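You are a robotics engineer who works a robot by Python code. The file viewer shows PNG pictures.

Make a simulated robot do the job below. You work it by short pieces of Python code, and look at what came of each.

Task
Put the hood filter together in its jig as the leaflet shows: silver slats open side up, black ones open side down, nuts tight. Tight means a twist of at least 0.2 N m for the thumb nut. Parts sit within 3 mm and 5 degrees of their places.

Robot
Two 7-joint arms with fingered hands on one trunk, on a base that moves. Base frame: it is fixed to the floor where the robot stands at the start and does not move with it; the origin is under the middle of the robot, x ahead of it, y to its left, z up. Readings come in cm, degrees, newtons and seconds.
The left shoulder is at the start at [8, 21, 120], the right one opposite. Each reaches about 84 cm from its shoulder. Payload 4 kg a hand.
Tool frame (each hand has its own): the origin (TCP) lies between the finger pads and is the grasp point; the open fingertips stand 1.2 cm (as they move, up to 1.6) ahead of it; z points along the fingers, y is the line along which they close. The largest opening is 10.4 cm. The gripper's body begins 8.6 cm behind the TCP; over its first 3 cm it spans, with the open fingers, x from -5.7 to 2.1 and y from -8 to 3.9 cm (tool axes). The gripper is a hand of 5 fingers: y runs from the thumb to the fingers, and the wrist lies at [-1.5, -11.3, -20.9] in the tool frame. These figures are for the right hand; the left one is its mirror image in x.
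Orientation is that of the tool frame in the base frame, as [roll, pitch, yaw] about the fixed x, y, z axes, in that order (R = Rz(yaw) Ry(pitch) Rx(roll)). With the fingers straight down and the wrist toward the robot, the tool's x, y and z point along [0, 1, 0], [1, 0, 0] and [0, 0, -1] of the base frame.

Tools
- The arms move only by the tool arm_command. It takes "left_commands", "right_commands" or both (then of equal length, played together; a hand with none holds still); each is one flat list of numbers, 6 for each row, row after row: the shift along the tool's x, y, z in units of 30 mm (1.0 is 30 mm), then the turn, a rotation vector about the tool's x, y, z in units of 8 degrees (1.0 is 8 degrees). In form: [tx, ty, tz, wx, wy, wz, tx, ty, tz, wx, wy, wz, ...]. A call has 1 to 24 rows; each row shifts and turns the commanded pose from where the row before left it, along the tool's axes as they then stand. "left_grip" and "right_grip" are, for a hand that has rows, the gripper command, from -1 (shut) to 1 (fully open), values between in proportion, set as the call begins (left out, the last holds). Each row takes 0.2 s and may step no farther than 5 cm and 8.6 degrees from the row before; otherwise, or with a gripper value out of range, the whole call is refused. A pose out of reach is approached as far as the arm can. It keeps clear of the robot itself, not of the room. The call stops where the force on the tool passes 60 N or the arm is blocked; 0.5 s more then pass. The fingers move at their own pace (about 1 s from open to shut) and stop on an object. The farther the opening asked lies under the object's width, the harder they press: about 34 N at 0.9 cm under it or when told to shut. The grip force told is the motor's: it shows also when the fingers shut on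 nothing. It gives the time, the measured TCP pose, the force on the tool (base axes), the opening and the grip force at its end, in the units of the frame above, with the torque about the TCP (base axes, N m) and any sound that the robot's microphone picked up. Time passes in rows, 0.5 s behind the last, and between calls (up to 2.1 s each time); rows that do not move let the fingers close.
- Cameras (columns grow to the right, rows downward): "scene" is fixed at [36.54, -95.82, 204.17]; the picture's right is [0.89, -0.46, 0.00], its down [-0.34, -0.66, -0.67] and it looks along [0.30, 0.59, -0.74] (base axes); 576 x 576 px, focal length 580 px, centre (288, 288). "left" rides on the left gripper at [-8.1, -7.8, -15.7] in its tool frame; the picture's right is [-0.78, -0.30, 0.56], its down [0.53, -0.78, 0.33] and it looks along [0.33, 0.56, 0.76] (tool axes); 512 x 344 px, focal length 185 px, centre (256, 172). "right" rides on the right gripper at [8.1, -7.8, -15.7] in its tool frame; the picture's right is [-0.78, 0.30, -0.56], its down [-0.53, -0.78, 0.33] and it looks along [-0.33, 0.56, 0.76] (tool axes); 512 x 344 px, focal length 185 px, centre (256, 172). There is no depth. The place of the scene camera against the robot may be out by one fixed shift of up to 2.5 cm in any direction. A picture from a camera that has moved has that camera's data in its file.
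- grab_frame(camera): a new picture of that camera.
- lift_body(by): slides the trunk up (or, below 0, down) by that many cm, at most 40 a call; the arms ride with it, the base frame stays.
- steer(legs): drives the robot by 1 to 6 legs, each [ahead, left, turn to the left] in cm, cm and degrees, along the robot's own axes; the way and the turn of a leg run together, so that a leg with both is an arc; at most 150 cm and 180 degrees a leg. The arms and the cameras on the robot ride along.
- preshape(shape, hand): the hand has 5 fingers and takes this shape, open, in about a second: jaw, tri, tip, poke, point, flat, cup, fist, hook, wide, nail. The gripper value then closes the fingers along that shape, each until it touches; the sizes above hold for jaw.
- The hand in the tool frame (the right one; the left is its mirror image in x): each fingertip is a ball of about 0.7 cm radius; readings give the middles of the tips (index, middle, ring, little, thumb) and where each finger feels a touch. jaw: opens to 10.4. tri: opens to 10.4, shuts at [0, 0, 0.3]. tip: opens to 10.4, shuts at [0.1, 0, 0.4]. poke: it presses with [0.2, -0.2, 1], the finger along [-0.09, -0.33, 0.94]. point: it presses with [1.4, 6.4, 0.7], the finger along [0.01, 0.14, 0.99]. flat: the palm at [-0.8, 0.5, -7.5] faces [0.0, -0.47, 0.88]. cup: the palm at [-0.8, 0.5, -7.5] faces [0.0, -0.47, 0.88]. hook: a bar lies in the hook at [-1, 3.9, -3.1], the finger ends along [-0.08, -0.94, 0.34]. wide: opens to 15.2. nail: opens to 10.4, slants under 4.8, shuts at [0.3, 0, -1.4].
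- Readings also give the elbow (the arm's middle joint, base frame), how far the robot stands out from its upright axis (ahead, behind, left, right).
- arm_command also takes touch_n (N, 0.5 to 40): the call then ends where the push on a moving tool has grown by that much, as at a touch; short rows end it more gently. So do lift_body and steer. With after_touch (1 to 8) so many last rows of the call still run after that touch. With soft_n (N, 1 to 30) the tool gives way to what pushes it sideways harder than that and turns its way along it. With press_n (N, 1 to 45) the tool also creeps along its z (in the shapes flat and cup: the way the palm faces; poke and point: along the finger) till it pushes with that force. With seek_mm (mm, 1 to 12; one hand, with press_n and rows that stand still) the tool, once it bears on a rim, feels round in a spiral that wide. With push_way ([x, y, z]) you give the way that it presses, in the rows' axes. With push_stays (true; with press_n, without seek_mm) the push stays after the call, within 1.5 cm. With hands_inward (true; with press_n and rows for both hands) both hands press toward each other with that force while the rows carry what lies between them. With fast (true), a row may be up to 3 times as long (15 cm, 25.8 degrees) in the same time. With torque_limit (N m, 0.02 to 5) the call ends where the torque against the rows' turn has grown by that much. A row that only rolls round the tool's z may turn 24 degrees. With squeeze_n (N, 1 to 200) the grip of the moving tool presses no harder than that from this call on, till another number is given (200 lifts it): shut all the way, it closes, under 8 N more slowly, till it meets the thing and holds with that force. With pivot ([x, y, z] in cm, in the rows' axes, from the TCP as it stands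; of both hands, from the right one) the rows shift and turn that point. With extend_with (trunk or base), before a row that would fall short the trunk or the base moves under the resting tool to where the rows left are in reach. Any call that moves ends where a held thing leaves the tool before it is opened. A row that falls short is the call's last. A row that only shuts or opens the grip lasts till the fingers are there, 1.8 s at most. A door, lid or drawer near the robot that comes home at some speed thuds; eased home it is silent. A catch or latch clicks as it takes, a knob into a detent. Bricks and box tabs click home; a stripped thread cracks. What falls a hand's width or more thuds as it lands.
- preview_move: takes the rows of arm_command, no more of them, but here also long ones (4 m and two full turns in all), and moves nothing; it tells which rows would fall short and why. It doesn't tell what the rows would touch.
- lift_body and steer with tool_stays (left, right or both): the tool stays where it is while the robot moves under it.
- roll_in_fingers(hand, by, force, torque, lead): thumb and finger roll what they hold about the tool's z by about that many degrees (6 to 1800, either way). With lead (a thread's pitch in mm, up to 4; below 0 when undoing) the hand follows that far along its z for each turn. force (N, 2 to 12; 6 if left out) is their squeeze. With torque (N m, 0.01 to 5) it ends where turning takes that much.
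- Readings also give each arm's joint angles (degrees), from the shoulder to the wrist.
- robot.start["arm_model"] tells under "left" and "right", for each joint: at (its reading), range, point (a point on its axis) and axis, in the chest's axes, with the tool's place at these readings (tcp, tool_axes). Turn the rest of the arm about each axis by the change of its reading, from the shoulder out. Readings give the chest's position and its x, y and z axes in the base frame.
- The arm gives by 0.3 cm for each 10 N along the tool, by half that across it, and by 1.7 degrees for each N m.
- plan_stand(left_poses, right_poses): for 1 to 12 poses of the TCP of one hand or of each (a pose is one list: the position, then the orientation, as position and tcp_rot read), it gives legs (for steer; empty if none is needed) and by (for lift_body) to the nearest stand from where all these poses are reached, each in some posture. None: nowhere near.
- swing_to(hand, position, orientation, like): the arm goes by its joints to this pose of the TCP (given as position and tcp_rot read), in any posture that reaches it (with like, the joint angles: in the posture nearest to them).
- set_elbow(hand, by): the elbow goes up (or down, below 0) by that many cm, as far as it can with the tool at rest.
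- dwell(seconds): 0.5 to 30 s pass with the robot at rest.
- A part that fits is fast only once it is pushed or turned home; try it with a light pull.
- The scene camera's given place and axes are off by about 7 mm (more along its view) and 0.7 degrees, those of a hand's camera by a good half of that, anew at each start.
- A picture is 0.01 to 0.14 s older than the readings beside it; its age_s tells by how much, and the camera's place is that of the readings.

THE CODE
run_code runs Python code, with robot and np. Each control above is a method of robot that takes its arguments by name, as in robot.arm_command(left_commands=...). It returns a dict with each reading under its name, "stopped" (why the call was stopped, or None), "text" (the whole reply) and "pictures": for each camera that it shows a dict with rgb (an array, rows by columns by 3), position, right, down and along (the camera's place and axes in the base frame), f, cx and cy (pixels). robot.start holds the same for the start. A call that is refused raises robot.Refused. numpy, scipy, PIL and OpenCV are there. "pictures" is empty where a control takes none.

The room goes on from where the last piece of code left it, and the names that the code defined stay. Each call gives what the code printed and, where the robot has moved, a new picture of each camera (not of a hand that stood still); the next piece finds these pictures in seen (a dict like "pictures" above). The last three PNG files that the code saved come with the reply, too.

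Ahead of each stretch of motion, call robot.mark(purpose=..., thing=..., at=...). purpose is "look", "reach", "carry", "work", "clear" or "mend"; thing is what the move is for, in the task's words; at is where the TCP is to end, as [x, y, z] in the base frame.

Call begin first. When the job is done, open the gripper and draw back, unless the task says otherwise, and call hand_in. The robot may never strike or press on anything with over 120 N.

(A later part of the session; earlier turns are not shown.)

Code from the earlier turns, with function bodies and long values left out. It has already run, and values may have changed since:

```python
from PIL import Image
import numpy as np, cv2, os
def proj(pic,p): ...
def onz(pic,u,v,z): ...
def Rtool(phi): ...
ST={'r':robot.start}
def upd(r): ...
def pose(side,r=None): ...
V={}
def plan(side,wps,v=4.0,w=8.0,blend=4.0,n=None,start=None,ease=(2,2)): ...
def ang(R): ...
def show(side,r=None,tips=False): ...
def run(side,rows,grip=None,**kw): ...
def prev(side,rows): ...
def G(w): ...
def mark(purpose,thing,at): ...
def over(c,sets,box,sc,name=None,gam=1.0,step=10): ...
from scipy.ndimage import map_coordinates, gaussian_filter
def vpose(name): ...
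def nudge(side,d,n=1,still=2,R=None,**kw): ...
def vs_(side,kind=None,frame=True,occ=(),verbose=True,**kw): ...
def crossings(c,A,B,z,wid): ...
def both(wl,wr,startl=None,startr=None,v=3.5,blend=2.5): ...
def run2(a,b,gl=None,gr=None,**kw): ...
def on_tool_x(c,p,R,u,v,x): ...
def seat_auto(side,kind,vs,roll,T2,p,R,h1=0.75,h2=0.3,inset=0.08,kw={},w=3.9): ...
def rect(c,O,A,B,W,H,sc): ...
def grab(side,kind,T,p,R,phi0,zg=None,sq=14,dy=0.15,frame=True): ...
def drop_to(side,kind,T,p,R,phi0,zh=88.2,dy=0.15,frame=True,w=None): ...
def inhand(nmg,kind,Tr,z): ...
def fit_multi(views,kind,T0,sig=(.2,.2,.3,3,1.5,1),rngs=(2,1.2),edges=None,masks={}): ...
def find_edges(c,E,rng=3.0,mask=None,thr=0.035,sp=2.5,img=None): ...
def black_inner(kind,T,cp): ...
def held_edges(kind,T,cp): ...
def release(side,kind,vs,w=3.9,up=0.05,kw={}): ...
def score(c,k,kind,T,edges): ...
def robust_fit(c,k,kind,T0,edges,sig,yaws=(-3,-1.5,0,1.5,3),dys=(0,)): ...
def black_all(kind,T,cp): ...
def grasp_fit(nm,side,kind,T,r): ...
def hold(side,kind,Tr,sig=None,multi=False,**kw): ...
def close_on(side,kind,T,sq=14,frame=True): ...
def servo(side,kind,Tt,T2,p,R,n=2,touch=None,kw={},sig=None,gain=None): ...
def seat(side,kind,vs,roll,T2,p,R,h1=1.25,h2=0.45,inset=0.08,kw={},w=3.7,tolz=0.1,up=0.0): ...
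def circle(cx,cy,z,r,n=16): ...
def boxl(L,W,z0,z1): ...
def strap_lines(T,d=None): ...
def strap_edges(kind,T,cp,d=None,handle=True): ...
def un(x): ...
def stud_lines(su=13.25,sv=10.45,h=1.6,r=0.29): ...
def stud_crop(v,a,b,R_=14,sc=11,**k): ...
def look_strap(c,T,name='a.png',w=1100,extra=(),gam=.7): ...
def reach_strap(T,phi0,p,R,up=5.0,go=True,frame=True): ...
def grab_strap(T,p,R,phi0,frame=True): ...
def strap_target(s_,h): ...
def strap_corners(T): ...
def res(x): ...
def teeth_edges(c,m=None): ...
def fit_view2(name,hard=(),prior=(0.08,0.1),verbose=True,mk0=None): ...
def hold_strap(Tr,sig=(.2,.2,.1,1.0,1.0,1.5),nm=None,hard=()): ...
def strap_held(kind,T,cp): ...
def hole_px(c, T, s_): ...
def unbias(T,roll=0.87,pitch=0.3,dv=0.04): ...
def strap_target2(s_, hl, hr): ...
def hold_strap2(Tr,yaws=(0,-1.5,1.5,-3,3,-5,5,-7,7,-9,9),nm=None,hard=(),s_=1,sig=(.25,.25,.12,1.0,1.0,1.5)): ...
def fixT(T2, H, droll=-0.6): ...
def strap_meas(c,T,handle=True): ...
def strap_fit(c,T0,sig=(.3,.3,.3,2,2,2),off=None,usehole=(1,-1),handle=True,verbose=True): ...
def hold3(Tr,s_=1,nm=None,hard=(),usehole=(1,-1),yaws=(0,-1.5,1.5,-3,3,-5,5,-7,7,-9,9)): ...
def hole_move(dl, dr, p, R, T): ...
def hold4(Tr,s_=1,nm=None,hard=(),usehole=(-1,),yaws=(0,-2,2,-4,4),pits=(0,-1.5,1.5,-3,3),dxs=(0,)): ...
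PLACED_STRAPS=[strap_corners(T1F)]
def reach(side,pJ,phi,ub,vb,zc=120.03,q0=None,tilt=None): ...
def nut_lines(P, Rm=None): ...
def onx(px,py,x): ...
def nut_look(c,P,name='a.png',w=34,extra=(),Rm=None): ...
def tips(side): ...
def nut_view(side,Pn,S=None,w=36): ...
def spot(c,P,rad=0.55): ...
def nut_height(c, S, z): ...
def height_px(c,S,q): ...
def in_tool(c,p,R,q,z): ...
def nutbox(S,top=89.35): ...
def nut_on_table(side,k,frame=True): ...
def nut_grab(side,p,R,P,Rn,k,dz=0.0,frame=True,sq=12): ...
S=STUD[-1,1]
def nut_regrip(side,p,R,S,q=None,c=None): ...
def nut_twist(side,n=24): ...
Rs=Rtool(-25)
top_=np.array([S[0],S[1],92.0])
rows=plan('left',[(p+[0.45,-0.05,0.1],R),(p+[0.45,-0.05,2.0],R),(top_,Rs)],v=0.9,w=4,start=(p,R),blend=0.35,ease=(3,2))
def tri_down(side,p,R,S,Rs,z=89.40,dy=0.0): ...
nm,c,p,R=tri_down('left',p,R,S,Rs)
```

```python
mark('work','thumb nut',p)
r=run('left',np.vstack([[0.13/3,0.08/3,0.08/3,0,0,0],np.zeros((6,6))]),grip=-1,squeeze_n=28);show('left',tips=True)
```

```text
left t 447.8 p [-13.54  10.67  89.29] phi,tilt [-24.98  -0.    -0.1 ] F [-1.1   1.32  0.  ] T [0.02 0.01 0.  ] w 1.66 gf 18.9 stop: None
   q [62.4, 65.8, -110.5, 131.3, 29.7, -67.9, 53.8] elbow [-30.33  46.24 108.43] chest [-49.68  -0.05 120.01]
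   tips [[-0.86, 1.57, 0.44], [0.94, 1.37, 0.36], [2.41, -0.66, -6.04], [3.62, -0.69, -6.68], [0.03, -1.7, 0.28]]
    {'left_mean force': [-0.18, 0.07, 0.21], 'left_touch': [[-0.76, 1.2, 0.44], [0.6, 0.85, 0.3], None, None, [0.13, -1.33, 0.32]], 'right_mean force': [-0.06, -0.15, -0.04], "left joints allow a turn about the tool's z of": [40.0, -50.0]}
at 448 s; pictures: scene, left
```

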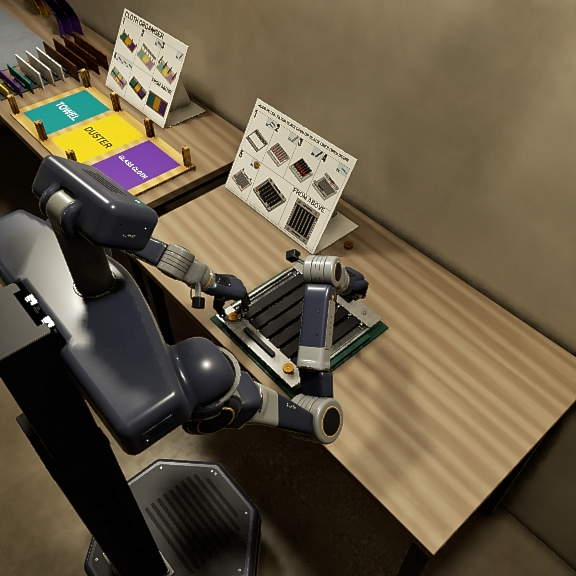

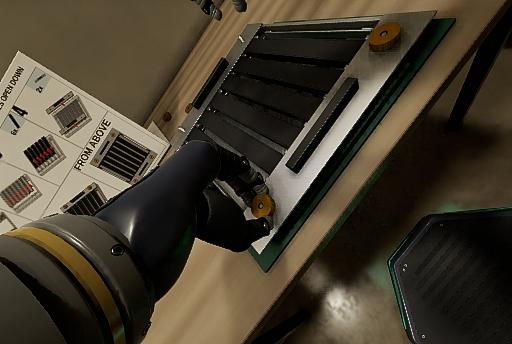

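```python
r=run('left',np.tile([0,0,0,0,0,2/8],(9,1)),torque_limit=0.26);show('left',tips=True)
```

```text
left t 450.1 p [-13.35  11.06  89.32] phi,tilt [-42.68  -0.1    0.1 ] F [2.28 1.99 0.  ] T [-0.03 -0.02  0.12] w 1.33 gf 28.0 stop: None
   q [64.9, 75.5, -111.7, 127.3, 45.6, -49.5, 33.0] elbow [-30.7   48.05 113.76] chest [-49.63  -0.05 120.35]
   tips [[-0.93, 1.7, 0.41], [0.9, 0.97, 0.2], [2.49, -0.42, -6.64], [3.59, -0.47, -7.11], [0.17, -1.62, 0.13]]
    {'left_touch': [[-0.8, 1.25, 0.36], [0.56, 0.71, 0.36], None, None, [-0.09, -1.08, 0.22]], "left joints allow a turn about the tool's z of": [20.0, -120.0]}
at 450 s; pictures: scene, left
```

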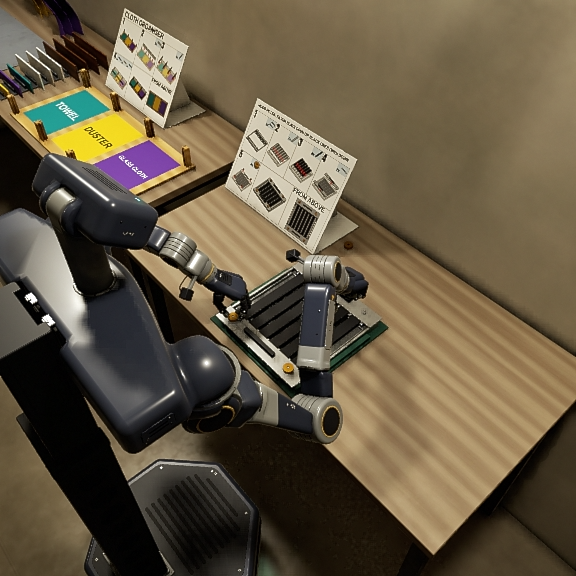

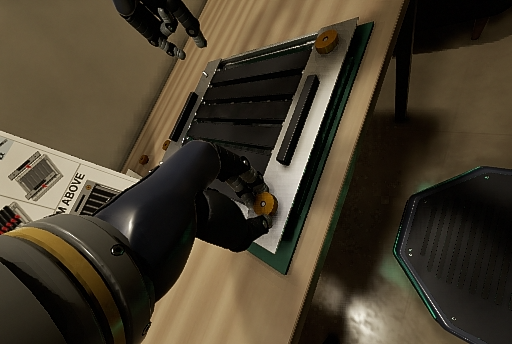

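```python
nm,c,p,R=vs_('left',frame=False);c=fit_view2(nm,hard=PLACED_STRAPS);p,R=vpose(nm);Pn=R.T@(np.array([S[0],S[1],89.2])-p);print('tool',p,ang(R),'nut in tool',Pn)
f=np.array(ST['r']['left_fingertips'],float)
nut_look(c,np.array([S[0],S[1],89.2]),w=30,extra=[(np.concatenate([circle(0,0,0,.7)+p+R@f[i] for i in(0,1,4)]),(255,0,0))])
print(prev('left',np.tile([0,0,0,0,0,3/8],(20,1)))[:600])
print(prev('left',np.tile([0,0,0,0,0,-6/8],(12,1)))[:600])
```

```text
L123 view corr [ 0.04 -0.04 -0.01 -0.    0.01 -0.02] sd [0.03 0.05 0.04] n 216 mad 0.13 teeth []
tool [-13.41  10.93  89.34] [-42.66  -0.09  -0.12] nut in tool [-0.31  0.03  0.14]
every row is in reach
left fingertips at the last pose, as now bent (base frame): [[66.8, -5.5, 88.9], [68.5, -4.8, 89.0], [70.1, -3.3, 95.9], [71.3, -3.2, 96.4], [67.7, -2.2, 89.1]]
every row is in reach
left fingertips at the last pose, as now bent (base frame): [[69.5, -3.3, 88.9], [67.7, -2.4, 89.0], [65.6, -2.2, 95.9], [64.7, -1.4, 96.4], [66.4, -4.8, 89.1]]
at 450 s; pictures: scene, a.png
```

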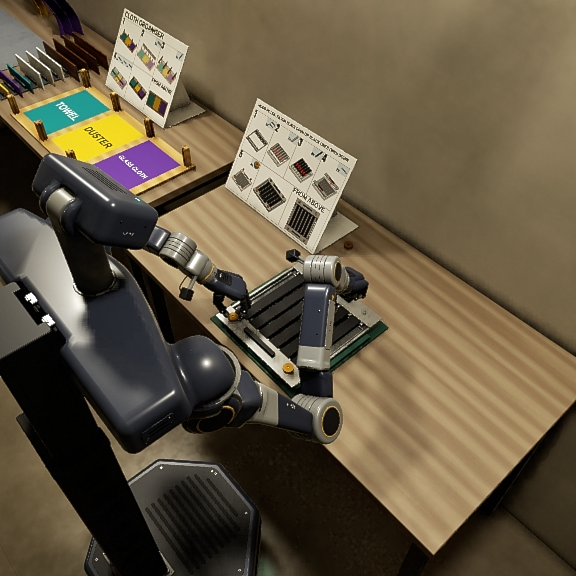

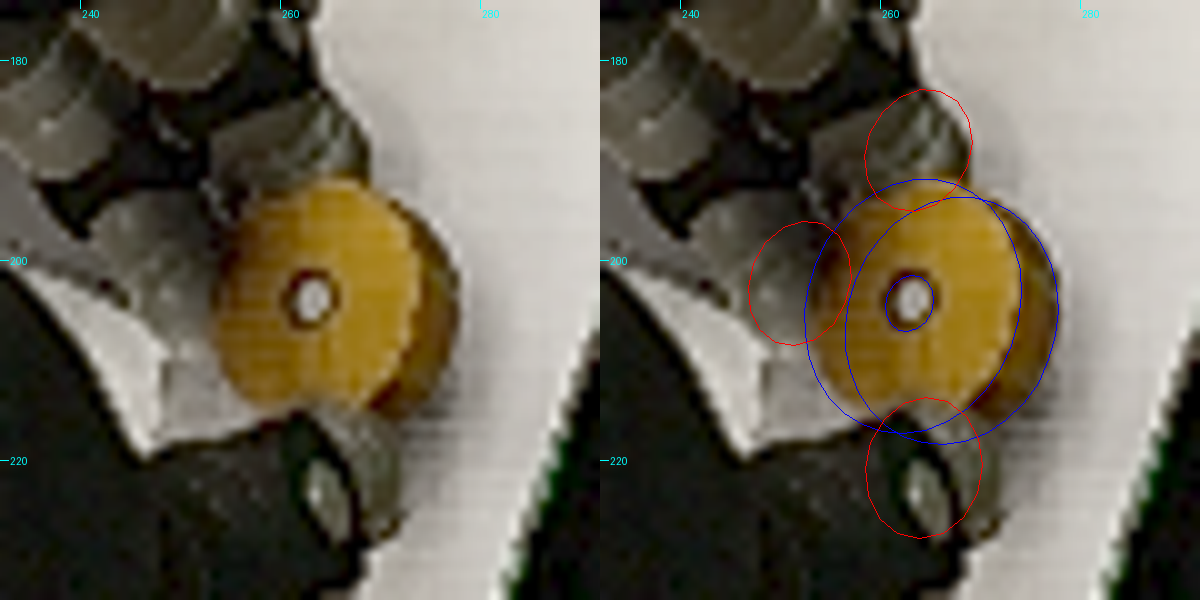

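```python
def twist_step(side,S,Pn,deg=10,Tnow=0.0,goal=0.28,gain=1.0):
    n=int(round(deg/2));rows=np.tile([0,0,0,0,0,2/8],(n,1));k=min(3,n);d=gain*(Pn[:2]-[0.0,0.0]);rows[:k,0]=d[0]/3/k;rows[:k,1]=d[1]/3/k
    r=run(side,np.vstack([rows,np.zeros((1,6))]),torque_limit=float(max(0.05,goal-Tnow)));show(side,tips=True)
    nm,c,p,R=vs_(side,frame=False);c=fit_view2(nm,hard=PLACED_STRAPS,verbose=False);p,R=vpose(nm);Pn=R.T@(np.array([S[0],S[1],89.2])-p);print('tool',p,ang(R),'nut in tool',Pn)
    f=np.array(r[side+'_fingertips'],float)
    nut_look(c,np.array([S[0],S[1],89.2]),w=30,extra=[(np.concatenate([circle(0,0,0,.7)+p+R@f[i] for i in(0,1,4)]),(255,0,0))])
    return Pn,r[side+'_wrist_torque'][2]
Pn,Tn=twist_step('left',S,Pn,12,0.12)
```

```text
left t 452.7 p [-13.3   10.87  89.29] phi,tilt [-54.08  -0.     0.2 ] F [5.3  5.23 0.1 ] T [-0.01 -0.04  0.2 ] w 1.19 gf 28.0 stop: None
   q [63.5, 82.1, -112.8, 124.1, 59.4, -40.0, 16.8] elbow [-29.99  48.17 116.83] chest [-49.62  -0.05 120.13]
   tips [[-1.75, 1.29, 0.26], [1.0, 1.0, 0.27], [2.49, -0.42, -6.64], [3.59, -0.47, -7.11], [0.01, -1.48, 0.22]]
    {'left_touch': [[-1.41, 0.99, 0.3], [0.75, 0.75, 0.34], None, None, [-0.15, -1.08, 0.26]], "left joints allow a turn about the tool's z of": [200.0, -80.0]}
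tool [-13.51  10.86  89.32] [-54.16  -0.13   0.11] nut in tool [-0.18  0.09  0.12]
at 453 s; pictures: scene, left, a.png
```

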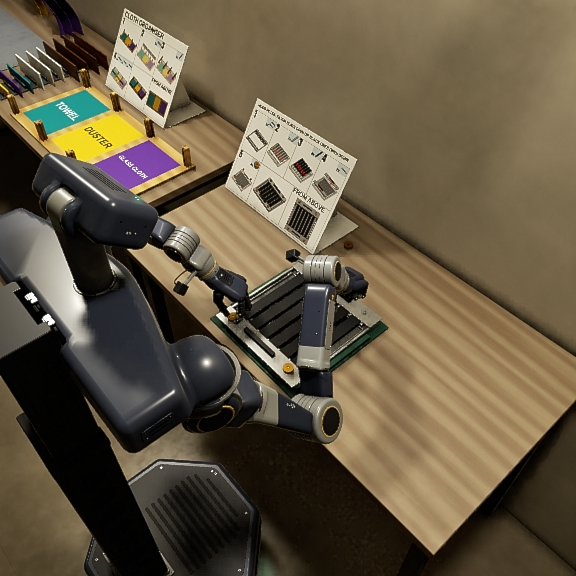

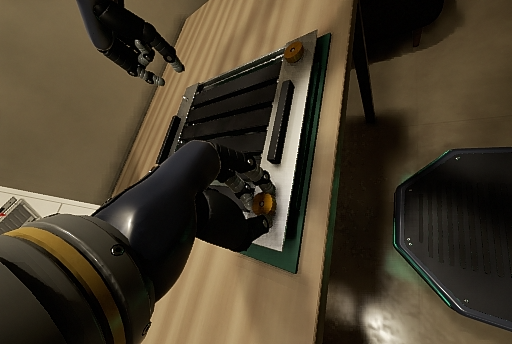

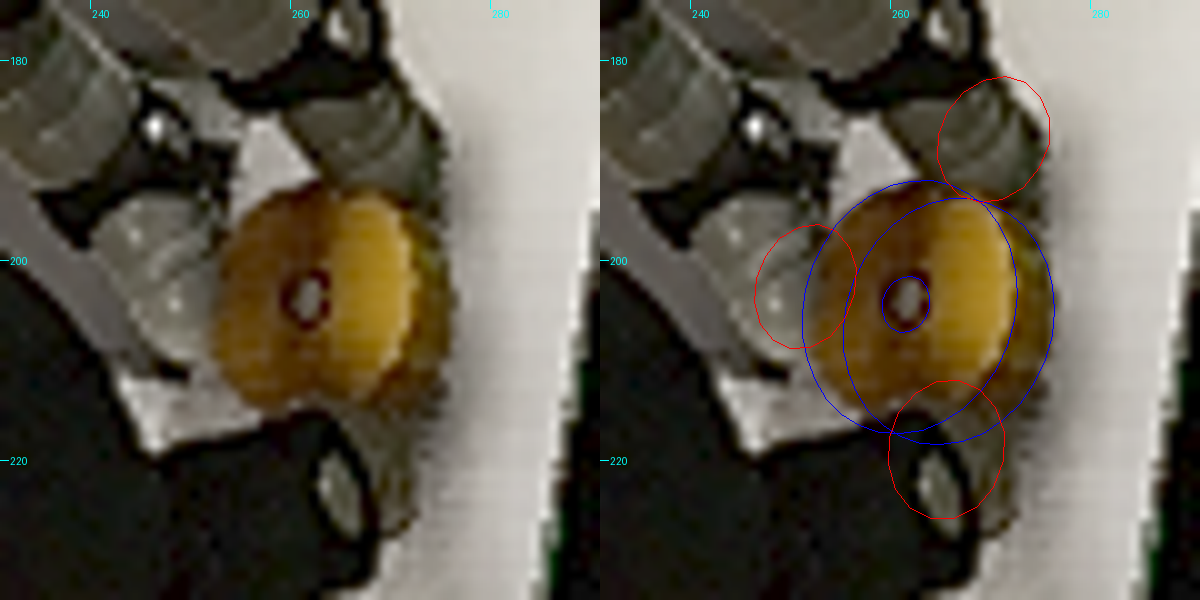

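```python
rows=np.tile([0,0,0,0,0,3/8],(5,1));rows[:2,0]=-0.1/3/2
r=run('left',np.vstack([rows,np.zeros((2,6))]),torque_limit=0.09);show('left',tips=True)
nm,c,p,R=vs_('left',frame=False);c=fit_view2(nm,hard=PLACED_STRAPS,verbose=True);p,R=vpose(nm);Pn=R.T@(np.array([S[0],S[1],89.2])-p);print('tool',p,ang(R),'nut in tool',Pn)
f=np.array(r['left_fingertips'],float)
nut_look(c,np.array([S[0],S[1],89.2]),w=30,extra=[(np.concatenate([circle(0,0,0,.7)+p+R@f[i] for i in(0,1,4)]),(255,0,0))])
```

```text
left t 454.1 p [-13.39  10.76  89.31] phi,tilt [-69.08   0.3    0.  ] F [6.21 4.37 0.2 ] T [-0.01  0.01  0.07] w 1.33 gf 28.1 stop: None
   q [60.0, 88.9, -113.7, 118.7, 84.7, -33.6, -12.6] elbow [-28.11  47.93 120.22] chest [-49.48  -0.04 120.12]
   tips [[-0.89, 1.64, 0.41], [0.96, 0.83, 0.19], [2.49, -0.42, -6.64], [3.59, -0.47, -7.11], [-0.39, -1.63, 0.2]]
    {'left_mean force': [5.0, 7.06, -0.25], 'left_touch': [[-0.77, 1.33, 0.35], [0.66, 0.7, 0.13], None, None, [-0.29, -1.13, 0.22]], 'right_mean force': [-0.19, -0.15, 0.02], "left joints allow a turn about the tool's z of": [190.0, 0.0]}
L125 view corr [-0.06 -0.    0.01 -0.04  0.01  0.04] sd [0.03 0.04 0.05] n 181 mad 0.15 teeth []
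tool [-13.47  10.77  89.33] [-69.2    0.19   0.14] nut in tool [-0.15  0.04  0.13]
at 454 s; pictures: scene, left, a.png
```

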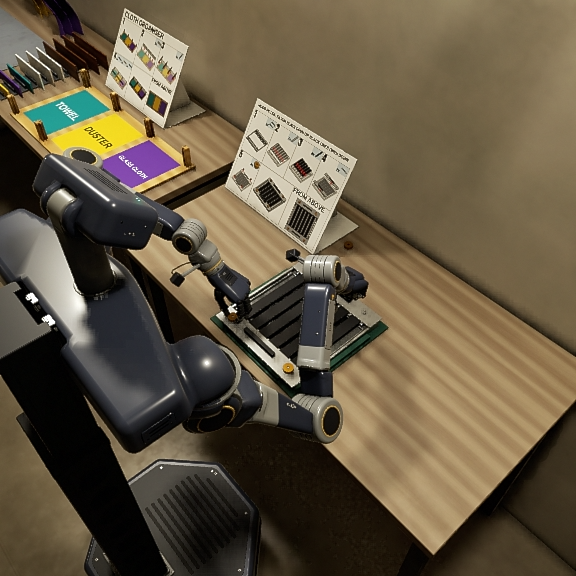

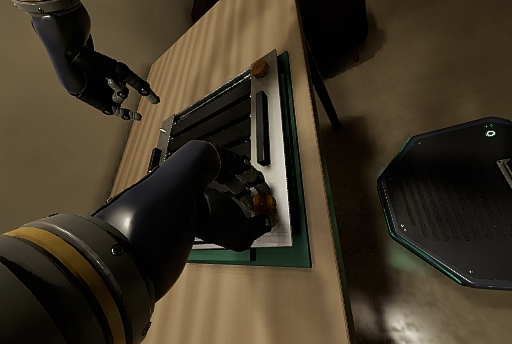

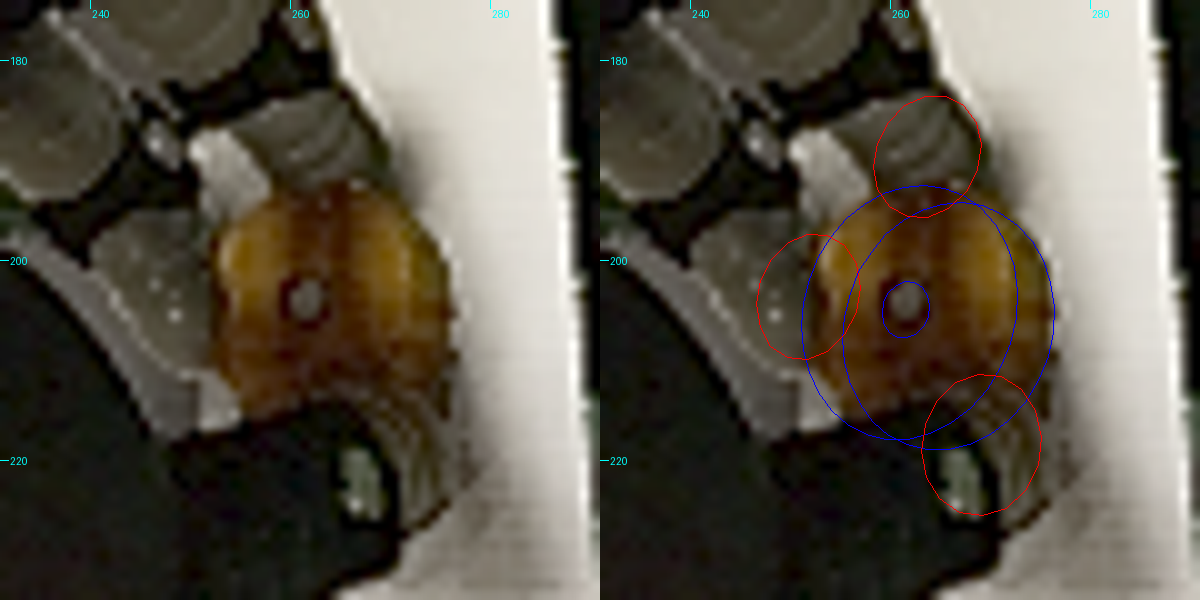

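```python
Rs=Rtool(-20);top_=np.array([S[0],S[1],92.0])
mark('mend','thumb nut',top_)
rows=np.vstack([np.zeros((3,6)),plan('left',[(top_-[0,0,.3],R),(top_,Rs)],v=1.2,w=7,start=(p,R),blend=0.8,ease=(1,2))]);print(len(rows),prev('left',rows)[:25])
r=run('left',rows,grip=G(4.0));show('left',tips=True)
r=upd(robot.preshape(shape='tip',hand='left'))
nm,c,p,R=vs_('left',frame=False);c=fit_view2(nm,hard=PLACED_STRAPS);p,R=vpose(nm);print('tool',p,ang(R))
nut_look(c,np.array([S[0],S[1],89.2]),w=30,extra=[(stud_lines(13.2,10.5),(0,255,0))])
```

```text
14 every row is in reach
lef
left t 459.5 p [-13.86  10.38  91.99] phi,tilt [-20.58   0.1   -0.5 ] F [ 0.26 -1.   -0.4 ] T [-0.01  0.01 -0.01] w 4.13 gf 0.2 stop: None
   q [56.1, 74.5, -106.2, 134.5, 34.5, -72.4, 66.3] elbow [-26.99  45.85 112.35] chest [-49.7   -0.16 119.74]
   tips [[-0.92, 2.74, 0.42], [1.0, 2.66, 0.35], [2.49, -0.61, -5.43], [3.67, -0.83, -6.21], [-0.03, -2.8, 0.32]]
    {"left joints allow a turn about the tool's z of": [40.0, -90.0]}
L126 view corr [ 0.05 -0.    0.02 -0.    0.01  0.01] sd [0.04 0.06 0.06] n 211 mad 0.07 teeth [(2, 1, -0.2)]
tool [-13.92  10.31  92.09] [-20.47  -0.04  -0.5 ]
at 461 s; pictures: scene, left, a.png
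```

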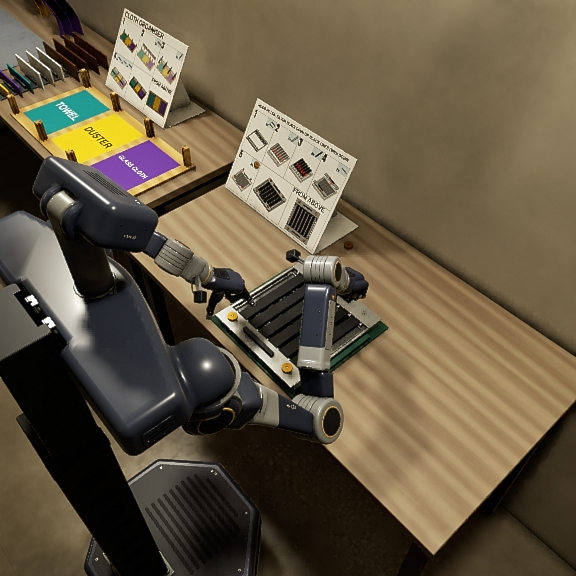

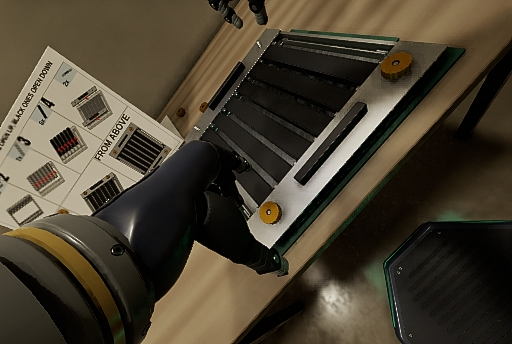

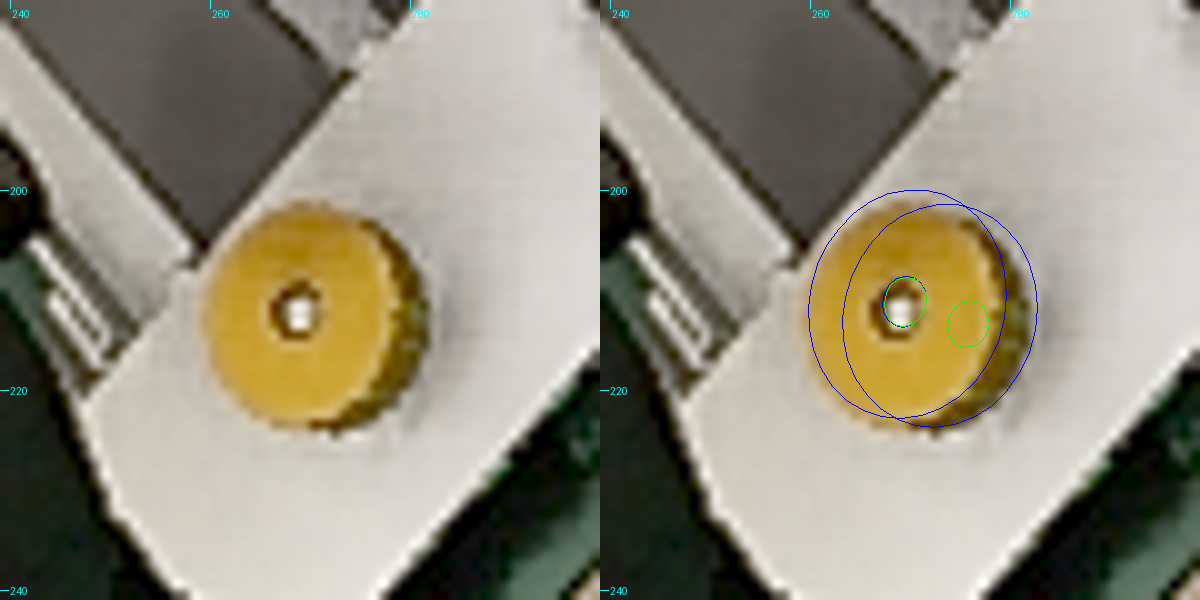

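```python
def ring(c,P):
    q=proj(c,P);s=c['f']/((P-c['position'])@c['along']);x0,y0=int(q[0])-20,int(q[1])-20
    rgb=np.pad(c['rgb'].astype(float),((25,25),(25,25),(0,0)),mode='edge')[y0+25:y0+66,x0+25:x0+66];Y=rgb[...,0]+rgb[...,1]-2*rgb[...,2]
    ys,xs=np.mgrid[0:41,0:41]+.5;xs=xs+x0;ys=ys+y0
    m=np.hypot(xs-q[0],ys-q[1])<0.55*s;i=np.argmin(np.where(m,gaussian_filter(Y,.18*s),1e9));q=np.array([xs.flat[i],ys.flat[i]])
    for it in range(4):
        d=np.hypot(xs-q[0],ys-q[1]);rg=(d>0.45*s+.5)&(d<0.7*s+1.2)
        A=np.c_[np.ones(rg.sum()),xs[rg]-q[0],ys[rg]-q[1]];k=np.linalg.lstsq(A,Y[rg],rcond=None)[0];bg=k[0]+k[1]*(xs-q[0])+k[2]*(ys-q[1])
        J=Y/np.maximum(bg,5);w=np.clip((0.75-J)/0.35,0,1)*(d<0.5*s+.7);q=np.array([(w*xs).sum(),(w*ys).sum()])/w.sum()
    return q
def seat_view(side,S,zt=89.2,draw=True):
    nm,c,p,R=vs_(side,frame=False);c=fit_view2(nm,hard=PLACED_STRAPS,verbose=False);p,R=vpose(nm)
    P=onz(c,*ring(c,np.array([S[0],S[1],zt])),zt);Pn=R.T@(P-p);print(nm,'tool',p,ang(R),'nut',P,'vs stud',(P-S)[:2],'in tool',Pn)
    f=np.array(ST['r'][side+'_fingertips'],float)
    nut_look(c,P,w=30,extra=[(np.concatenate([circle(0,0,0,.7)+p+R@f[i] for i in(0,4)]),(255,0,0))]);return nm,c,p,R,P,Pn
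P=onz(c,*ring(c,np.array([S[0],S[1],89.2])),89.2);print(P,S)
pp=np.array([P[0],P[1],89.36])-Rs@[-0.02,-0.05,0]
r=run('left',np.vstack([plan('left',[(pp+[0,0,2.0],Rs)],v=0.3,start=(p,R),ease=(0,0),n=3),plan('left',[(pp,Rs)],v=0.55,start=(pp+[0,0,2.0],Rs),ease=(0,2))]),grip=G(3.6),touch_n=3);show('left',tips=True)
nm,c,p,R,P,Pn=seat_view('left',S)
```

```text
[-13.6   10.84  89.2 ] [-13.6   10.68  89.18]
left t 464.6 p [-13.61  10.99  90.22] phi,tilt [-20.48   0.1   -0.1 ] F [0.64 0.45 0.5 ] T [ 0.03  0.02 -0.04] w 3.63 gf 0.1 stop: stopped in row 8 (left hand): the force on the tool changed by as much as was asked; the commanded pose now lies on the row's line, as far along as the tool got
   q [58.0, 73.1, -111.0, 132.8, 30.0, -69.1, 66.0] elbow [-27.78  46.08 111.63] chest [-49.63  -0.18 119.88]
   tips [[0.04, 2.72, 0.42], [0.84, -0.37, -4.78], [2.49, -0.61, -5.43], [3.67, -0.83, -6.21], [0.01, -2.69, 0.29]]
    {"left joints allow a turn about the tool's z of": [40.0, -90.0], 'stopped in row 8 (left hand)': "the force on the tool changed by as much as was asked; the commanded pose now lies on the row's line, as far along as the tool got"}
L127 tool [-13.57  10.89  90.25] [-20.47  -0.04  -0.13] nut [-13.58  10.87  89.2 ] vs stud [0.01 0.19] in tool [-0.02 -0.01  1.05]
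at 465 s; pictures: scene, left, a.png
```

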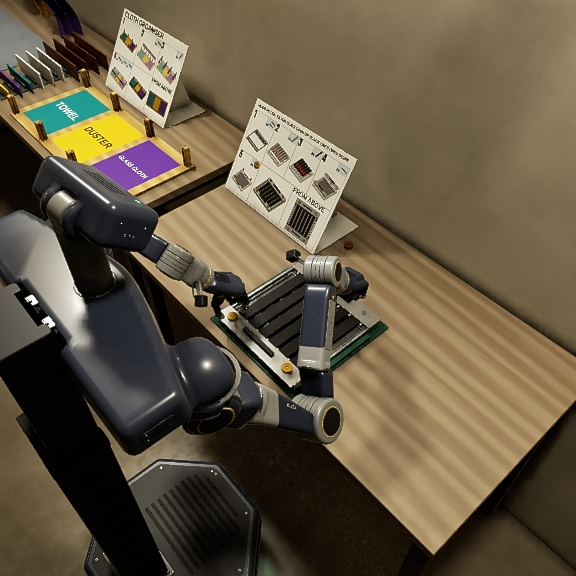

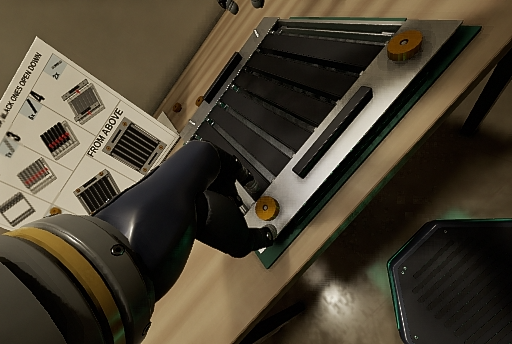

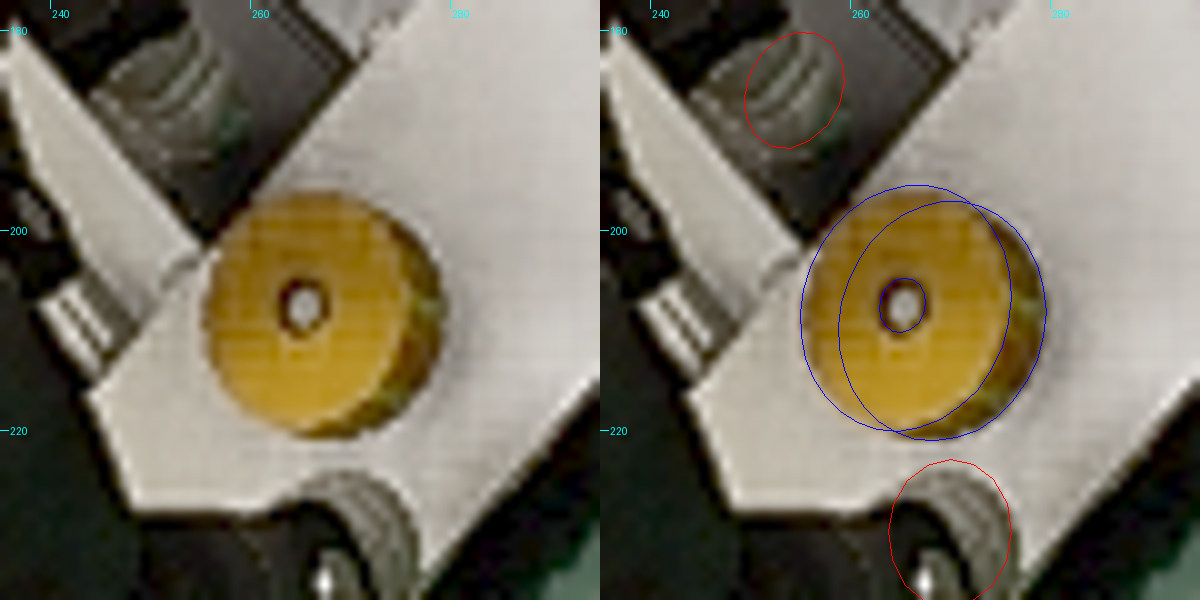

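```python
mark('work','thumb nut',pp)
r=nudge('left',[0,0,-0.87],n=3,still=1);show('left',tips=True)
nm,c,p,R,P,Pn=seat_view('left',S)
if abs(Pn[0])<0.1 and abs(Pn[1])<0.15:
    r=run('left',np.zeros((7,6)),grip=-1,squeeze_n=22);show('left',tips=True)
```

```text
left t 465.8 p [-13.49  10.95  89.23] phi,tilt [-20.48   0.1   -0.1 ] F [-0.94  0.35 -0.3 ] T [-0.01  0.01  0.01] w 3.54 gf 0.1 stop: None
   q [58.4, 71.8, -113.1, 132.0, 27.5, -68.2, 66.1] elbow [-27.93  46.19 111.49] chest [-49.64  -0.18 119.88]
   tips [[-0.03, 2.47, 0.41], [0.84, -0.37, -4.78], [2.49, -0.61, -5.43], [3.67, -0.83, -6.21], [0.0, -2.57, 0.23]]
    {"left joints allow a turn about the tool's z of": [40.0, -100.0]}
L128 tool [-13.6   10.92  89.31] [-20.49  -0.16  -0.11] nut [-13.59  10.93  89.2 ] vs stud [0.01 0.25] in tool [0.02 0.01 0.11]
left t 468.7 p [-13.59  10.66  89.4 ] phi,tilt [-20.38   0.2   -0.2 ] F [-0.07 -2.25  0.9 ] T [-0.09 -0.03 -0.08] w 1.86 gf 21.4 stop: None
   q [57.8, 71.6, -112.8, 132.0, 27.7, -68.9, 66.5] elbow [-28.13  45.87 111.23] chest [-49.57  -0.19 119.87]
   tips [[-0.23, 1.6, 0.3], [0.84, -0.32, -5.67], [2.53, -0.47, -6.42], [3.78, -0.66, -6.86], [0.31, -1.86, 0.3]]
    {'left_mean force': [0.73, 1.03, 0.17], 'left_touch': [[-0.13, 1.19, 0.47], None, None, None, [0.19, -1.27, 0.23]], 'right_mean force': [0.03, 0.01, 0.03], "left joints allow a turn about the tool's z of": [40.0, -100.0]}
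at 469 s; pictures: scene, left, a.png
```

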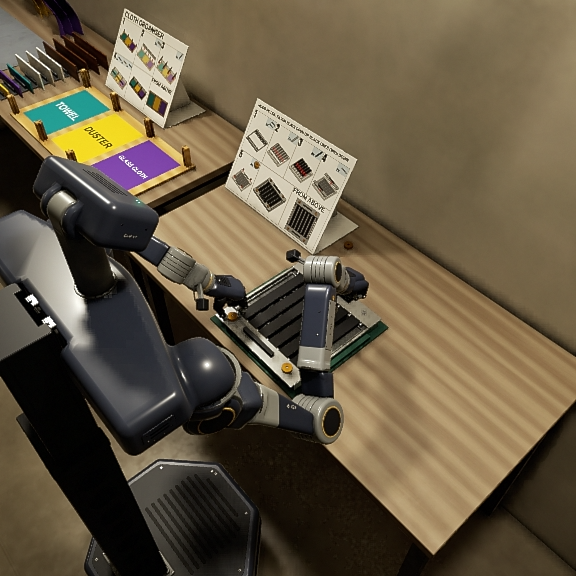

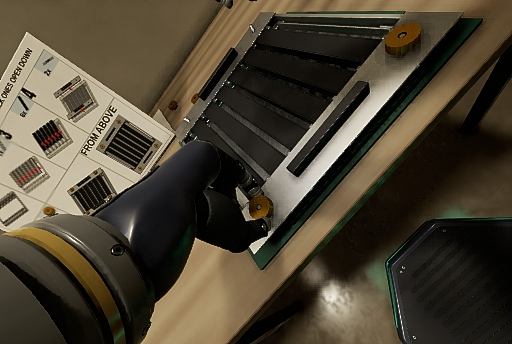

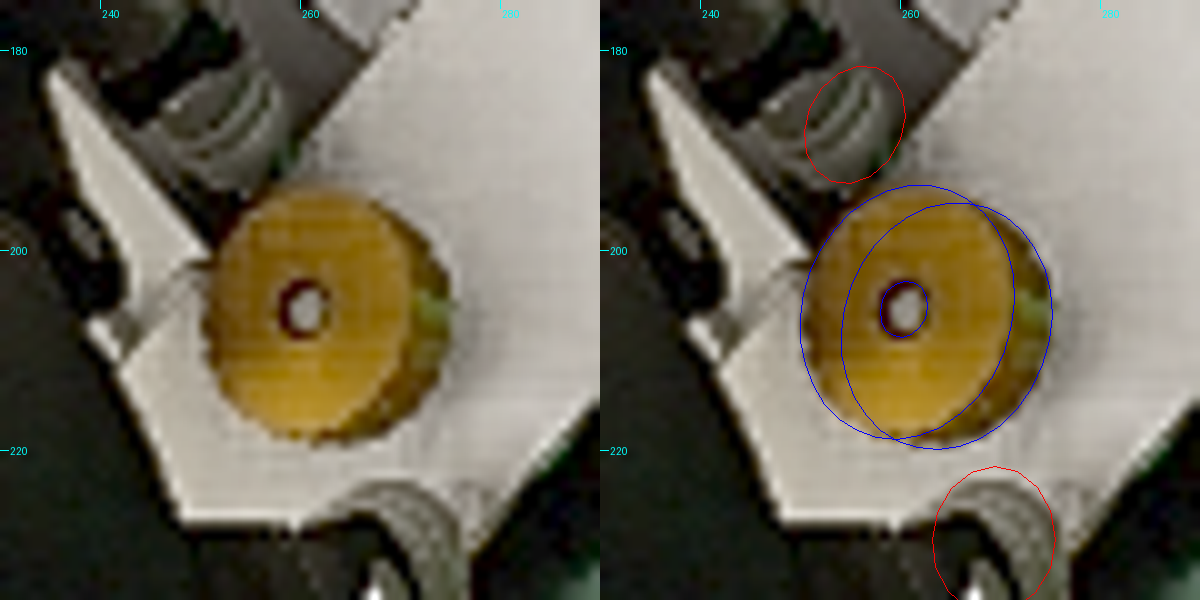

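```python
for i in range(2):
    r=upd(robot.dwell(seconds=0.5));show('left',tips=True)
nm,c,p,R,P,Pn=seat_view('left',S)
```

```text
left t 469.2 p [-13.59  10.66  89.4 ] phi,tilt [-20.58   0.2   -0.2 ] F [ 1.33 -2.83 -0.3 ] T [-0.05 -0.01 -0.21] w 1.86 gf 22.1 stop: None
   q [57.9, 71.7, -112.9, 131.9, 27.8, -68.5, 66.3] elbow [-27.62  45.92 111.45] chest [-49.6   -0.19 119.87]
   tips [[-0.05, 1.55, 0.41], [0.76, -0.29, -5.76], [2.49, -0.44, -6.55], [3.71, -0.52, -7.01], [0.39, -1.82, 0.15]]
    {'left_mean force': [1.9, -2.86, 0.18], 'left_touch': [[0.02, 1.13, 0.45], None, None, None, [0.25, -1.31, 0.23]], 'right_mean force': [0.21, 0.18, -0.09]}
left t 469.7 p [-13.58  10.68  89.4 ] phi,tilt [-20.68   0.2   -0.2 ] F [ 1.15 -3.51 -0.1 ] T [-0.03 -0.01 -0.21] w 1.78 gf 21.9 stop: None
   q [57.9, 71.7, -112.9, 131.9, 27.8, -68.4, 66.2] elbow [-27.76  46.03 111.31] chest [-49.59  -0.19 119.87]
   tips [[-0.05, 1.55, 0.41], [0.76, -0.29, -5.76], [2.61, -0.39, -6.55], [3.71, -0.52, -7.01], [0.19, -1.79, 0.33]]
    {'left_mean force': [1.94, -2.78, -0.15], 'left_touch': [[0.03, 1.19, 0.39], None, None, None, [0.04, -1.36, 0.25]], 'right_mean force': [-0.44, -0.32, 0.37]}
L129 tool [-13.66  10.65  89.29] [-20.65   0.03  -0.23] nut [-13.56  10.95  89.2 ] vs stud [0.04 0.27] in tool [ 0.31 -0.01  0.09]
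at 470 s; pictures: scene, a.png
```

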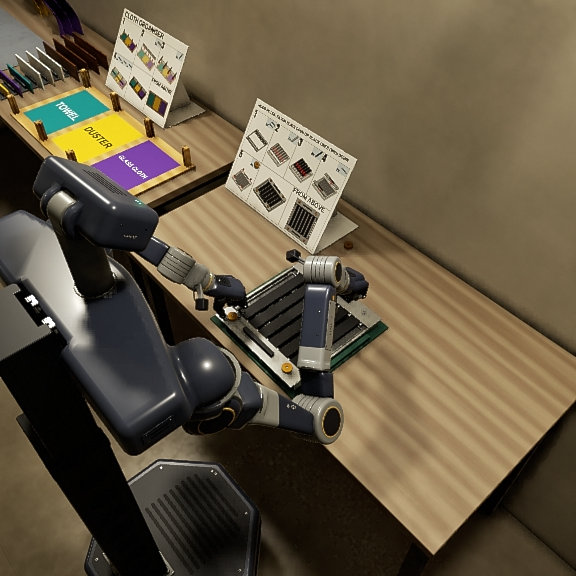

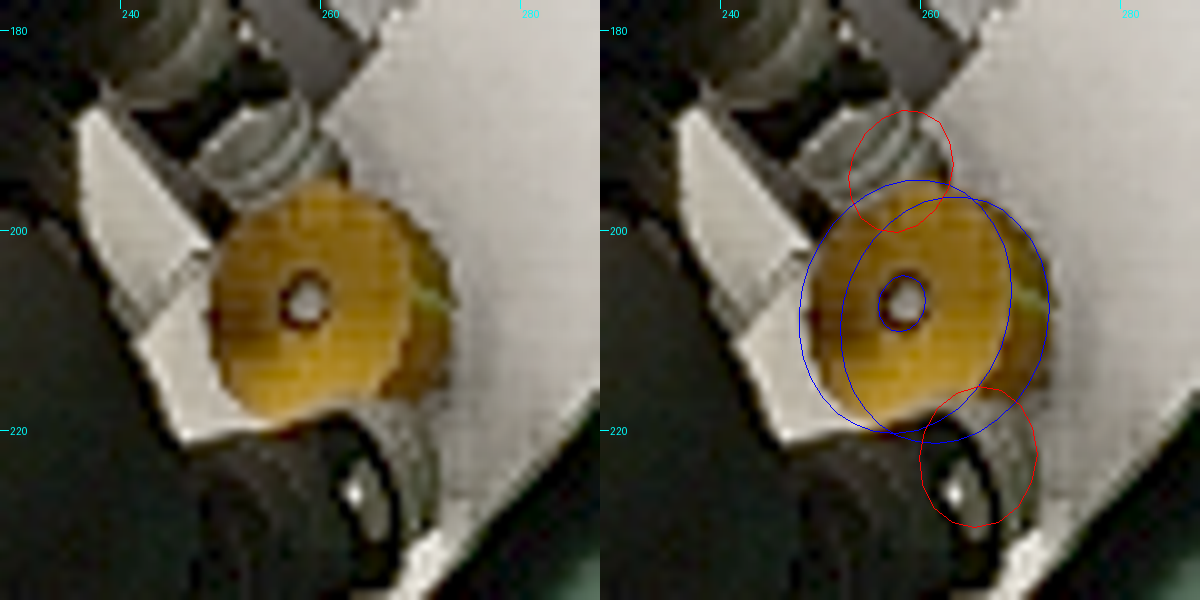

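```python
rows=np.tile([0,0,0,0,0,2/8],(8,1))
r=run('left',np.vstack([rows,np.zeros((1,6))]),torque_limit=0.48);show('left',tips=True)
nm,c,p,R,P,Pn=seat_view('left',S)
```

```text
left t 472.0 p [-13.45  10.94  89.29] phi,tilt [-36.18   0.3   -0.  ] F [-0.67 -1.79 -0.3 ] T [-0.02 -0.04 -0.04] w 1.85 gf 20.0 stop: None
   q [61.2, 80.2, -114.1, 129.3, 39.1, -50.8, 49.3] elbow [-28.78  47.54 115.52] chest [-49.59  -0.18 119.88]
   tips [[-0.04, 1.56, 0.38], [0.76, -0.29, -5.76], [2.61, -0.39, -6.55], [3.71, -0.52, -7.01], [-0.41, -1.68, 0.32]]
    {'left_touch': [[-0.14, 1.17, 0.39], None, None, None, [-0.37, -1.32, 0.33]], "left joints allow a turn about the tool's z of": [20.0, -60.0]}
L130 tool [-13.59  10.85  89.31] [-36.14   0.3   -0.01] nut [-13.59  10.86  89.2 ] vs stud [0.01 0.18] in tool [0.01 0.   0.11]
at 472 s; pictures: scene, left, a.png
```

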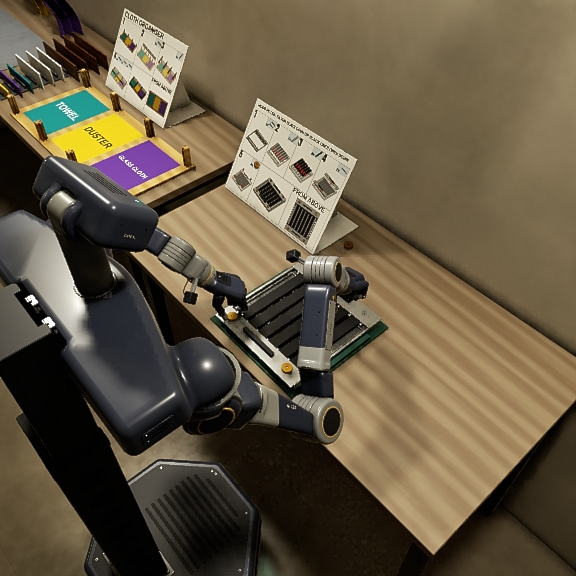

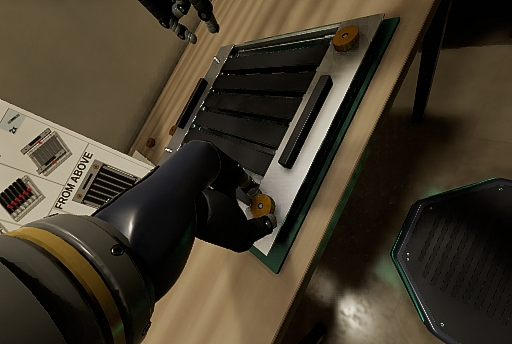

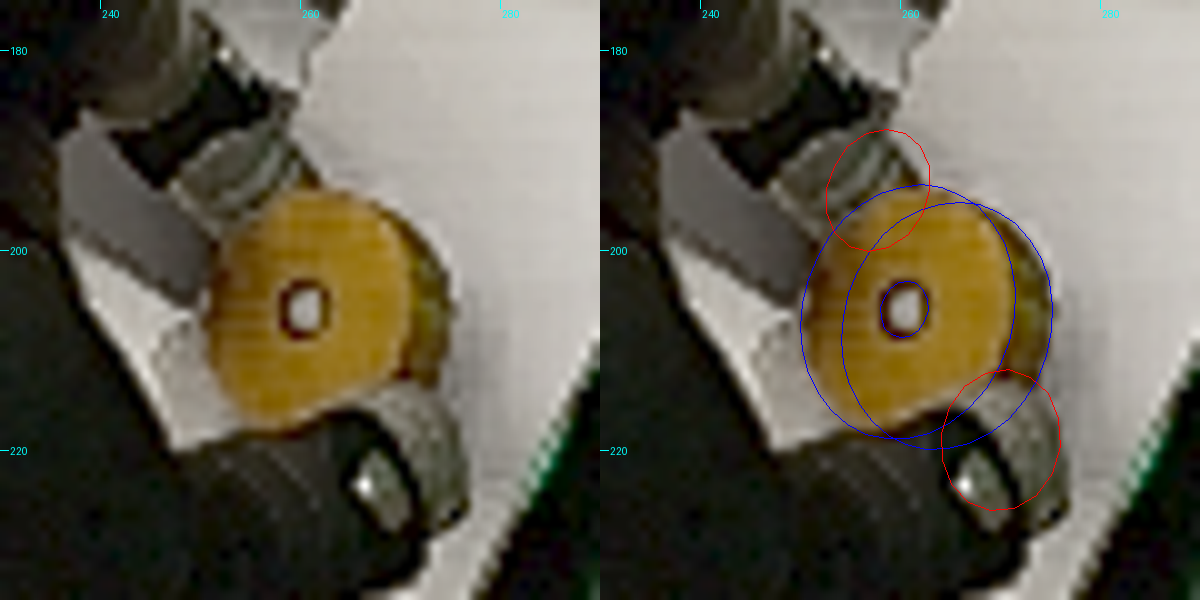

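```python
rows=np.tile([0,0,0,0,0,2/8],(5,1));rows[:,0]=-0.15/3/5
r=run('left',np.vstack([rows,np.zeros((2,6))]),torque_limit=0.32);show('left',tips=True)
nm,c,p,R,P,Pn=seat_view('left',S)
```

```text
left t 473.9 p [-13.4   10.92  89.3 ] phi,tilt [-45.98   0.2   -0.  ] F [-1.68 -0.9   0.  ] T [-0.03 -0.01  0.18] w 1.82 gf 21.9 stop: None
   q [60.9, 86.1, -115.4, 126.7, 48.5, -40.3, 37.4] elbow [-28.6   47.66 118.57] chest [-49.58  -0.2  120.07]
   tips [[-0.04, 1.56, 0.38], [0.76, -0.29, -5.76], [2.61, -0.39, -6.55], [3.71, -0.52, -7.01], [-0.5, -1.81, 0.33]]
    {'left_mean force': [-0.52, -0.49, 0.04], 'left_touch': [[-0.06, 1.21, 0.43], None, None, None, [-0.28, -1.33, 0.32]], 'right_mean force': [-0.22, 0.08, 0.06], "left joints allow a turn about the tool's z of": [10.0, -70.0]}
L131 tool [-13.56  10.84  89.31] [-45.87   0.17  -0.07] nut [-13.54  10.85  89.2 ] vs stud [0.05 0.17] in tool [0.02 0.01 0.11]
at 474 s; pictures: scene, left, a.png
```

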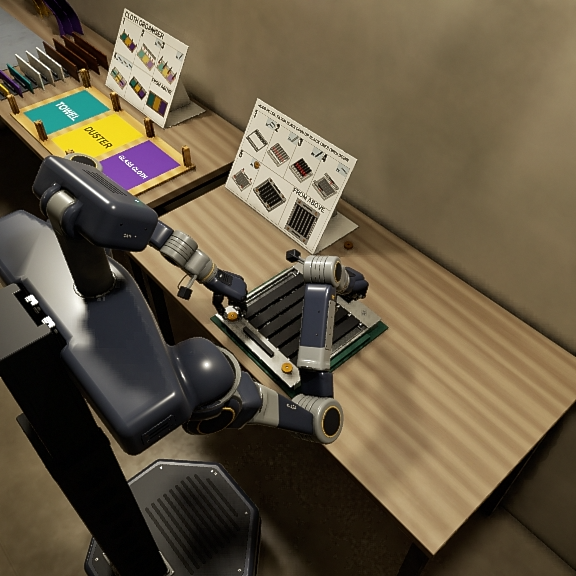

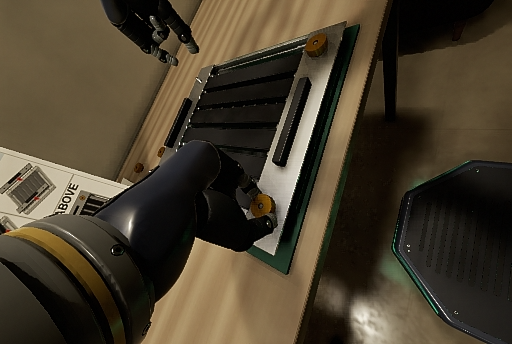

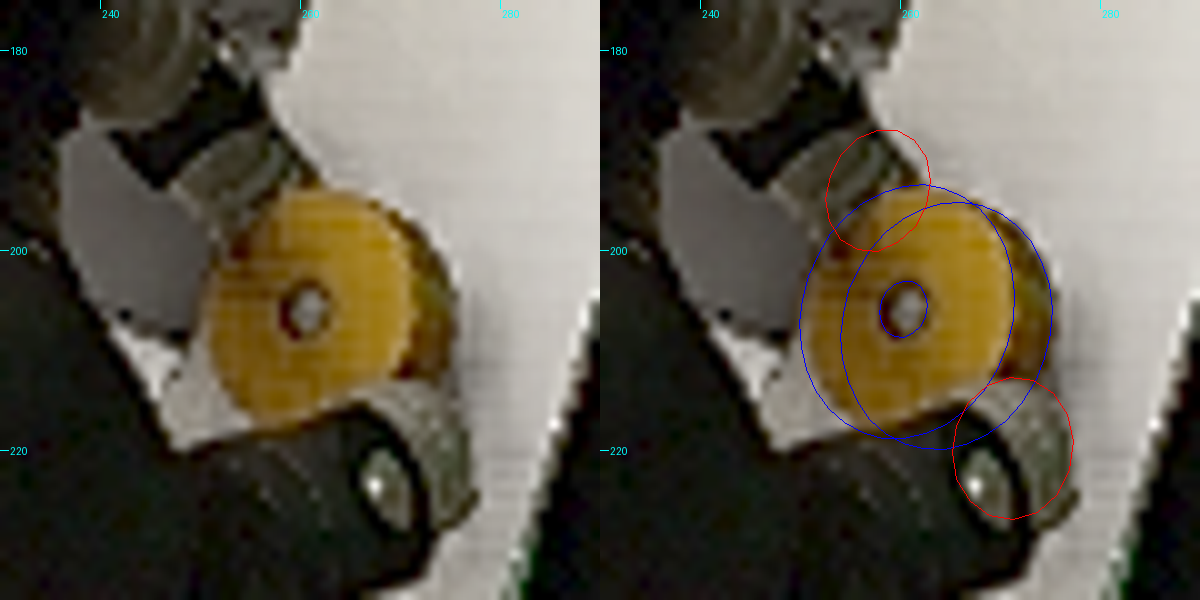

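```python
rows=np.tile([0,0,0,0,0,2/8],(7,1));rows[:,0]=-0.17/3/7
r=run('left',np.vstack([rows,np.zeros((2,6))]),torque_limit=0.11);show('left',tips=True)
nm,c,p,R,P,Pn=seat_view('left',S)
```

```text
left t 475.5 p [-12.88  10.55  89.39] phi,tilt [-52.68  -0.2    0.2 ] F [14.28 -7.46 -0.2 ] T [0.01 0.01 0.04] w 1.58 gf 21.7 stop: stopped in row 4 (left hand): the torque grew by the amount asked; the commanded pose is now the measured one
   q [58.9, 91.6, -117.3, 124.3, 56.2, -32.0, 28.8] elbow [-27.4   46.77 121.51] chest [-49.2   -0.28 119.95]
   tips [[-0.1, 0.9, 0.22], [0.76, -0.29, -5.76], [2.61, -0.39, -6.55], [3.71, -0.52, -7.01], [0.73, 0.58, -0.61]]
    {'left_touch': [[-0.13, 0.6, 0.16], None, None, None, [0.4, 0.21, -0.21]], "left joints allow a turn about the tool's z of": [0.0, -130.0], 'stopped in row 4 (left hand)': 'the torque grew by the amount asked; the commanded pose is now the measured one'}
L132 tool [-12.95  10.57  89.33] [-52.61  -0.14   0.09] nut [-13.56  10.82  89.2 ] vs stud [0.04 0.14] in tool [-0.33 -0.57  0.13]
at 475 s; pictures: scene, left, a.png
```

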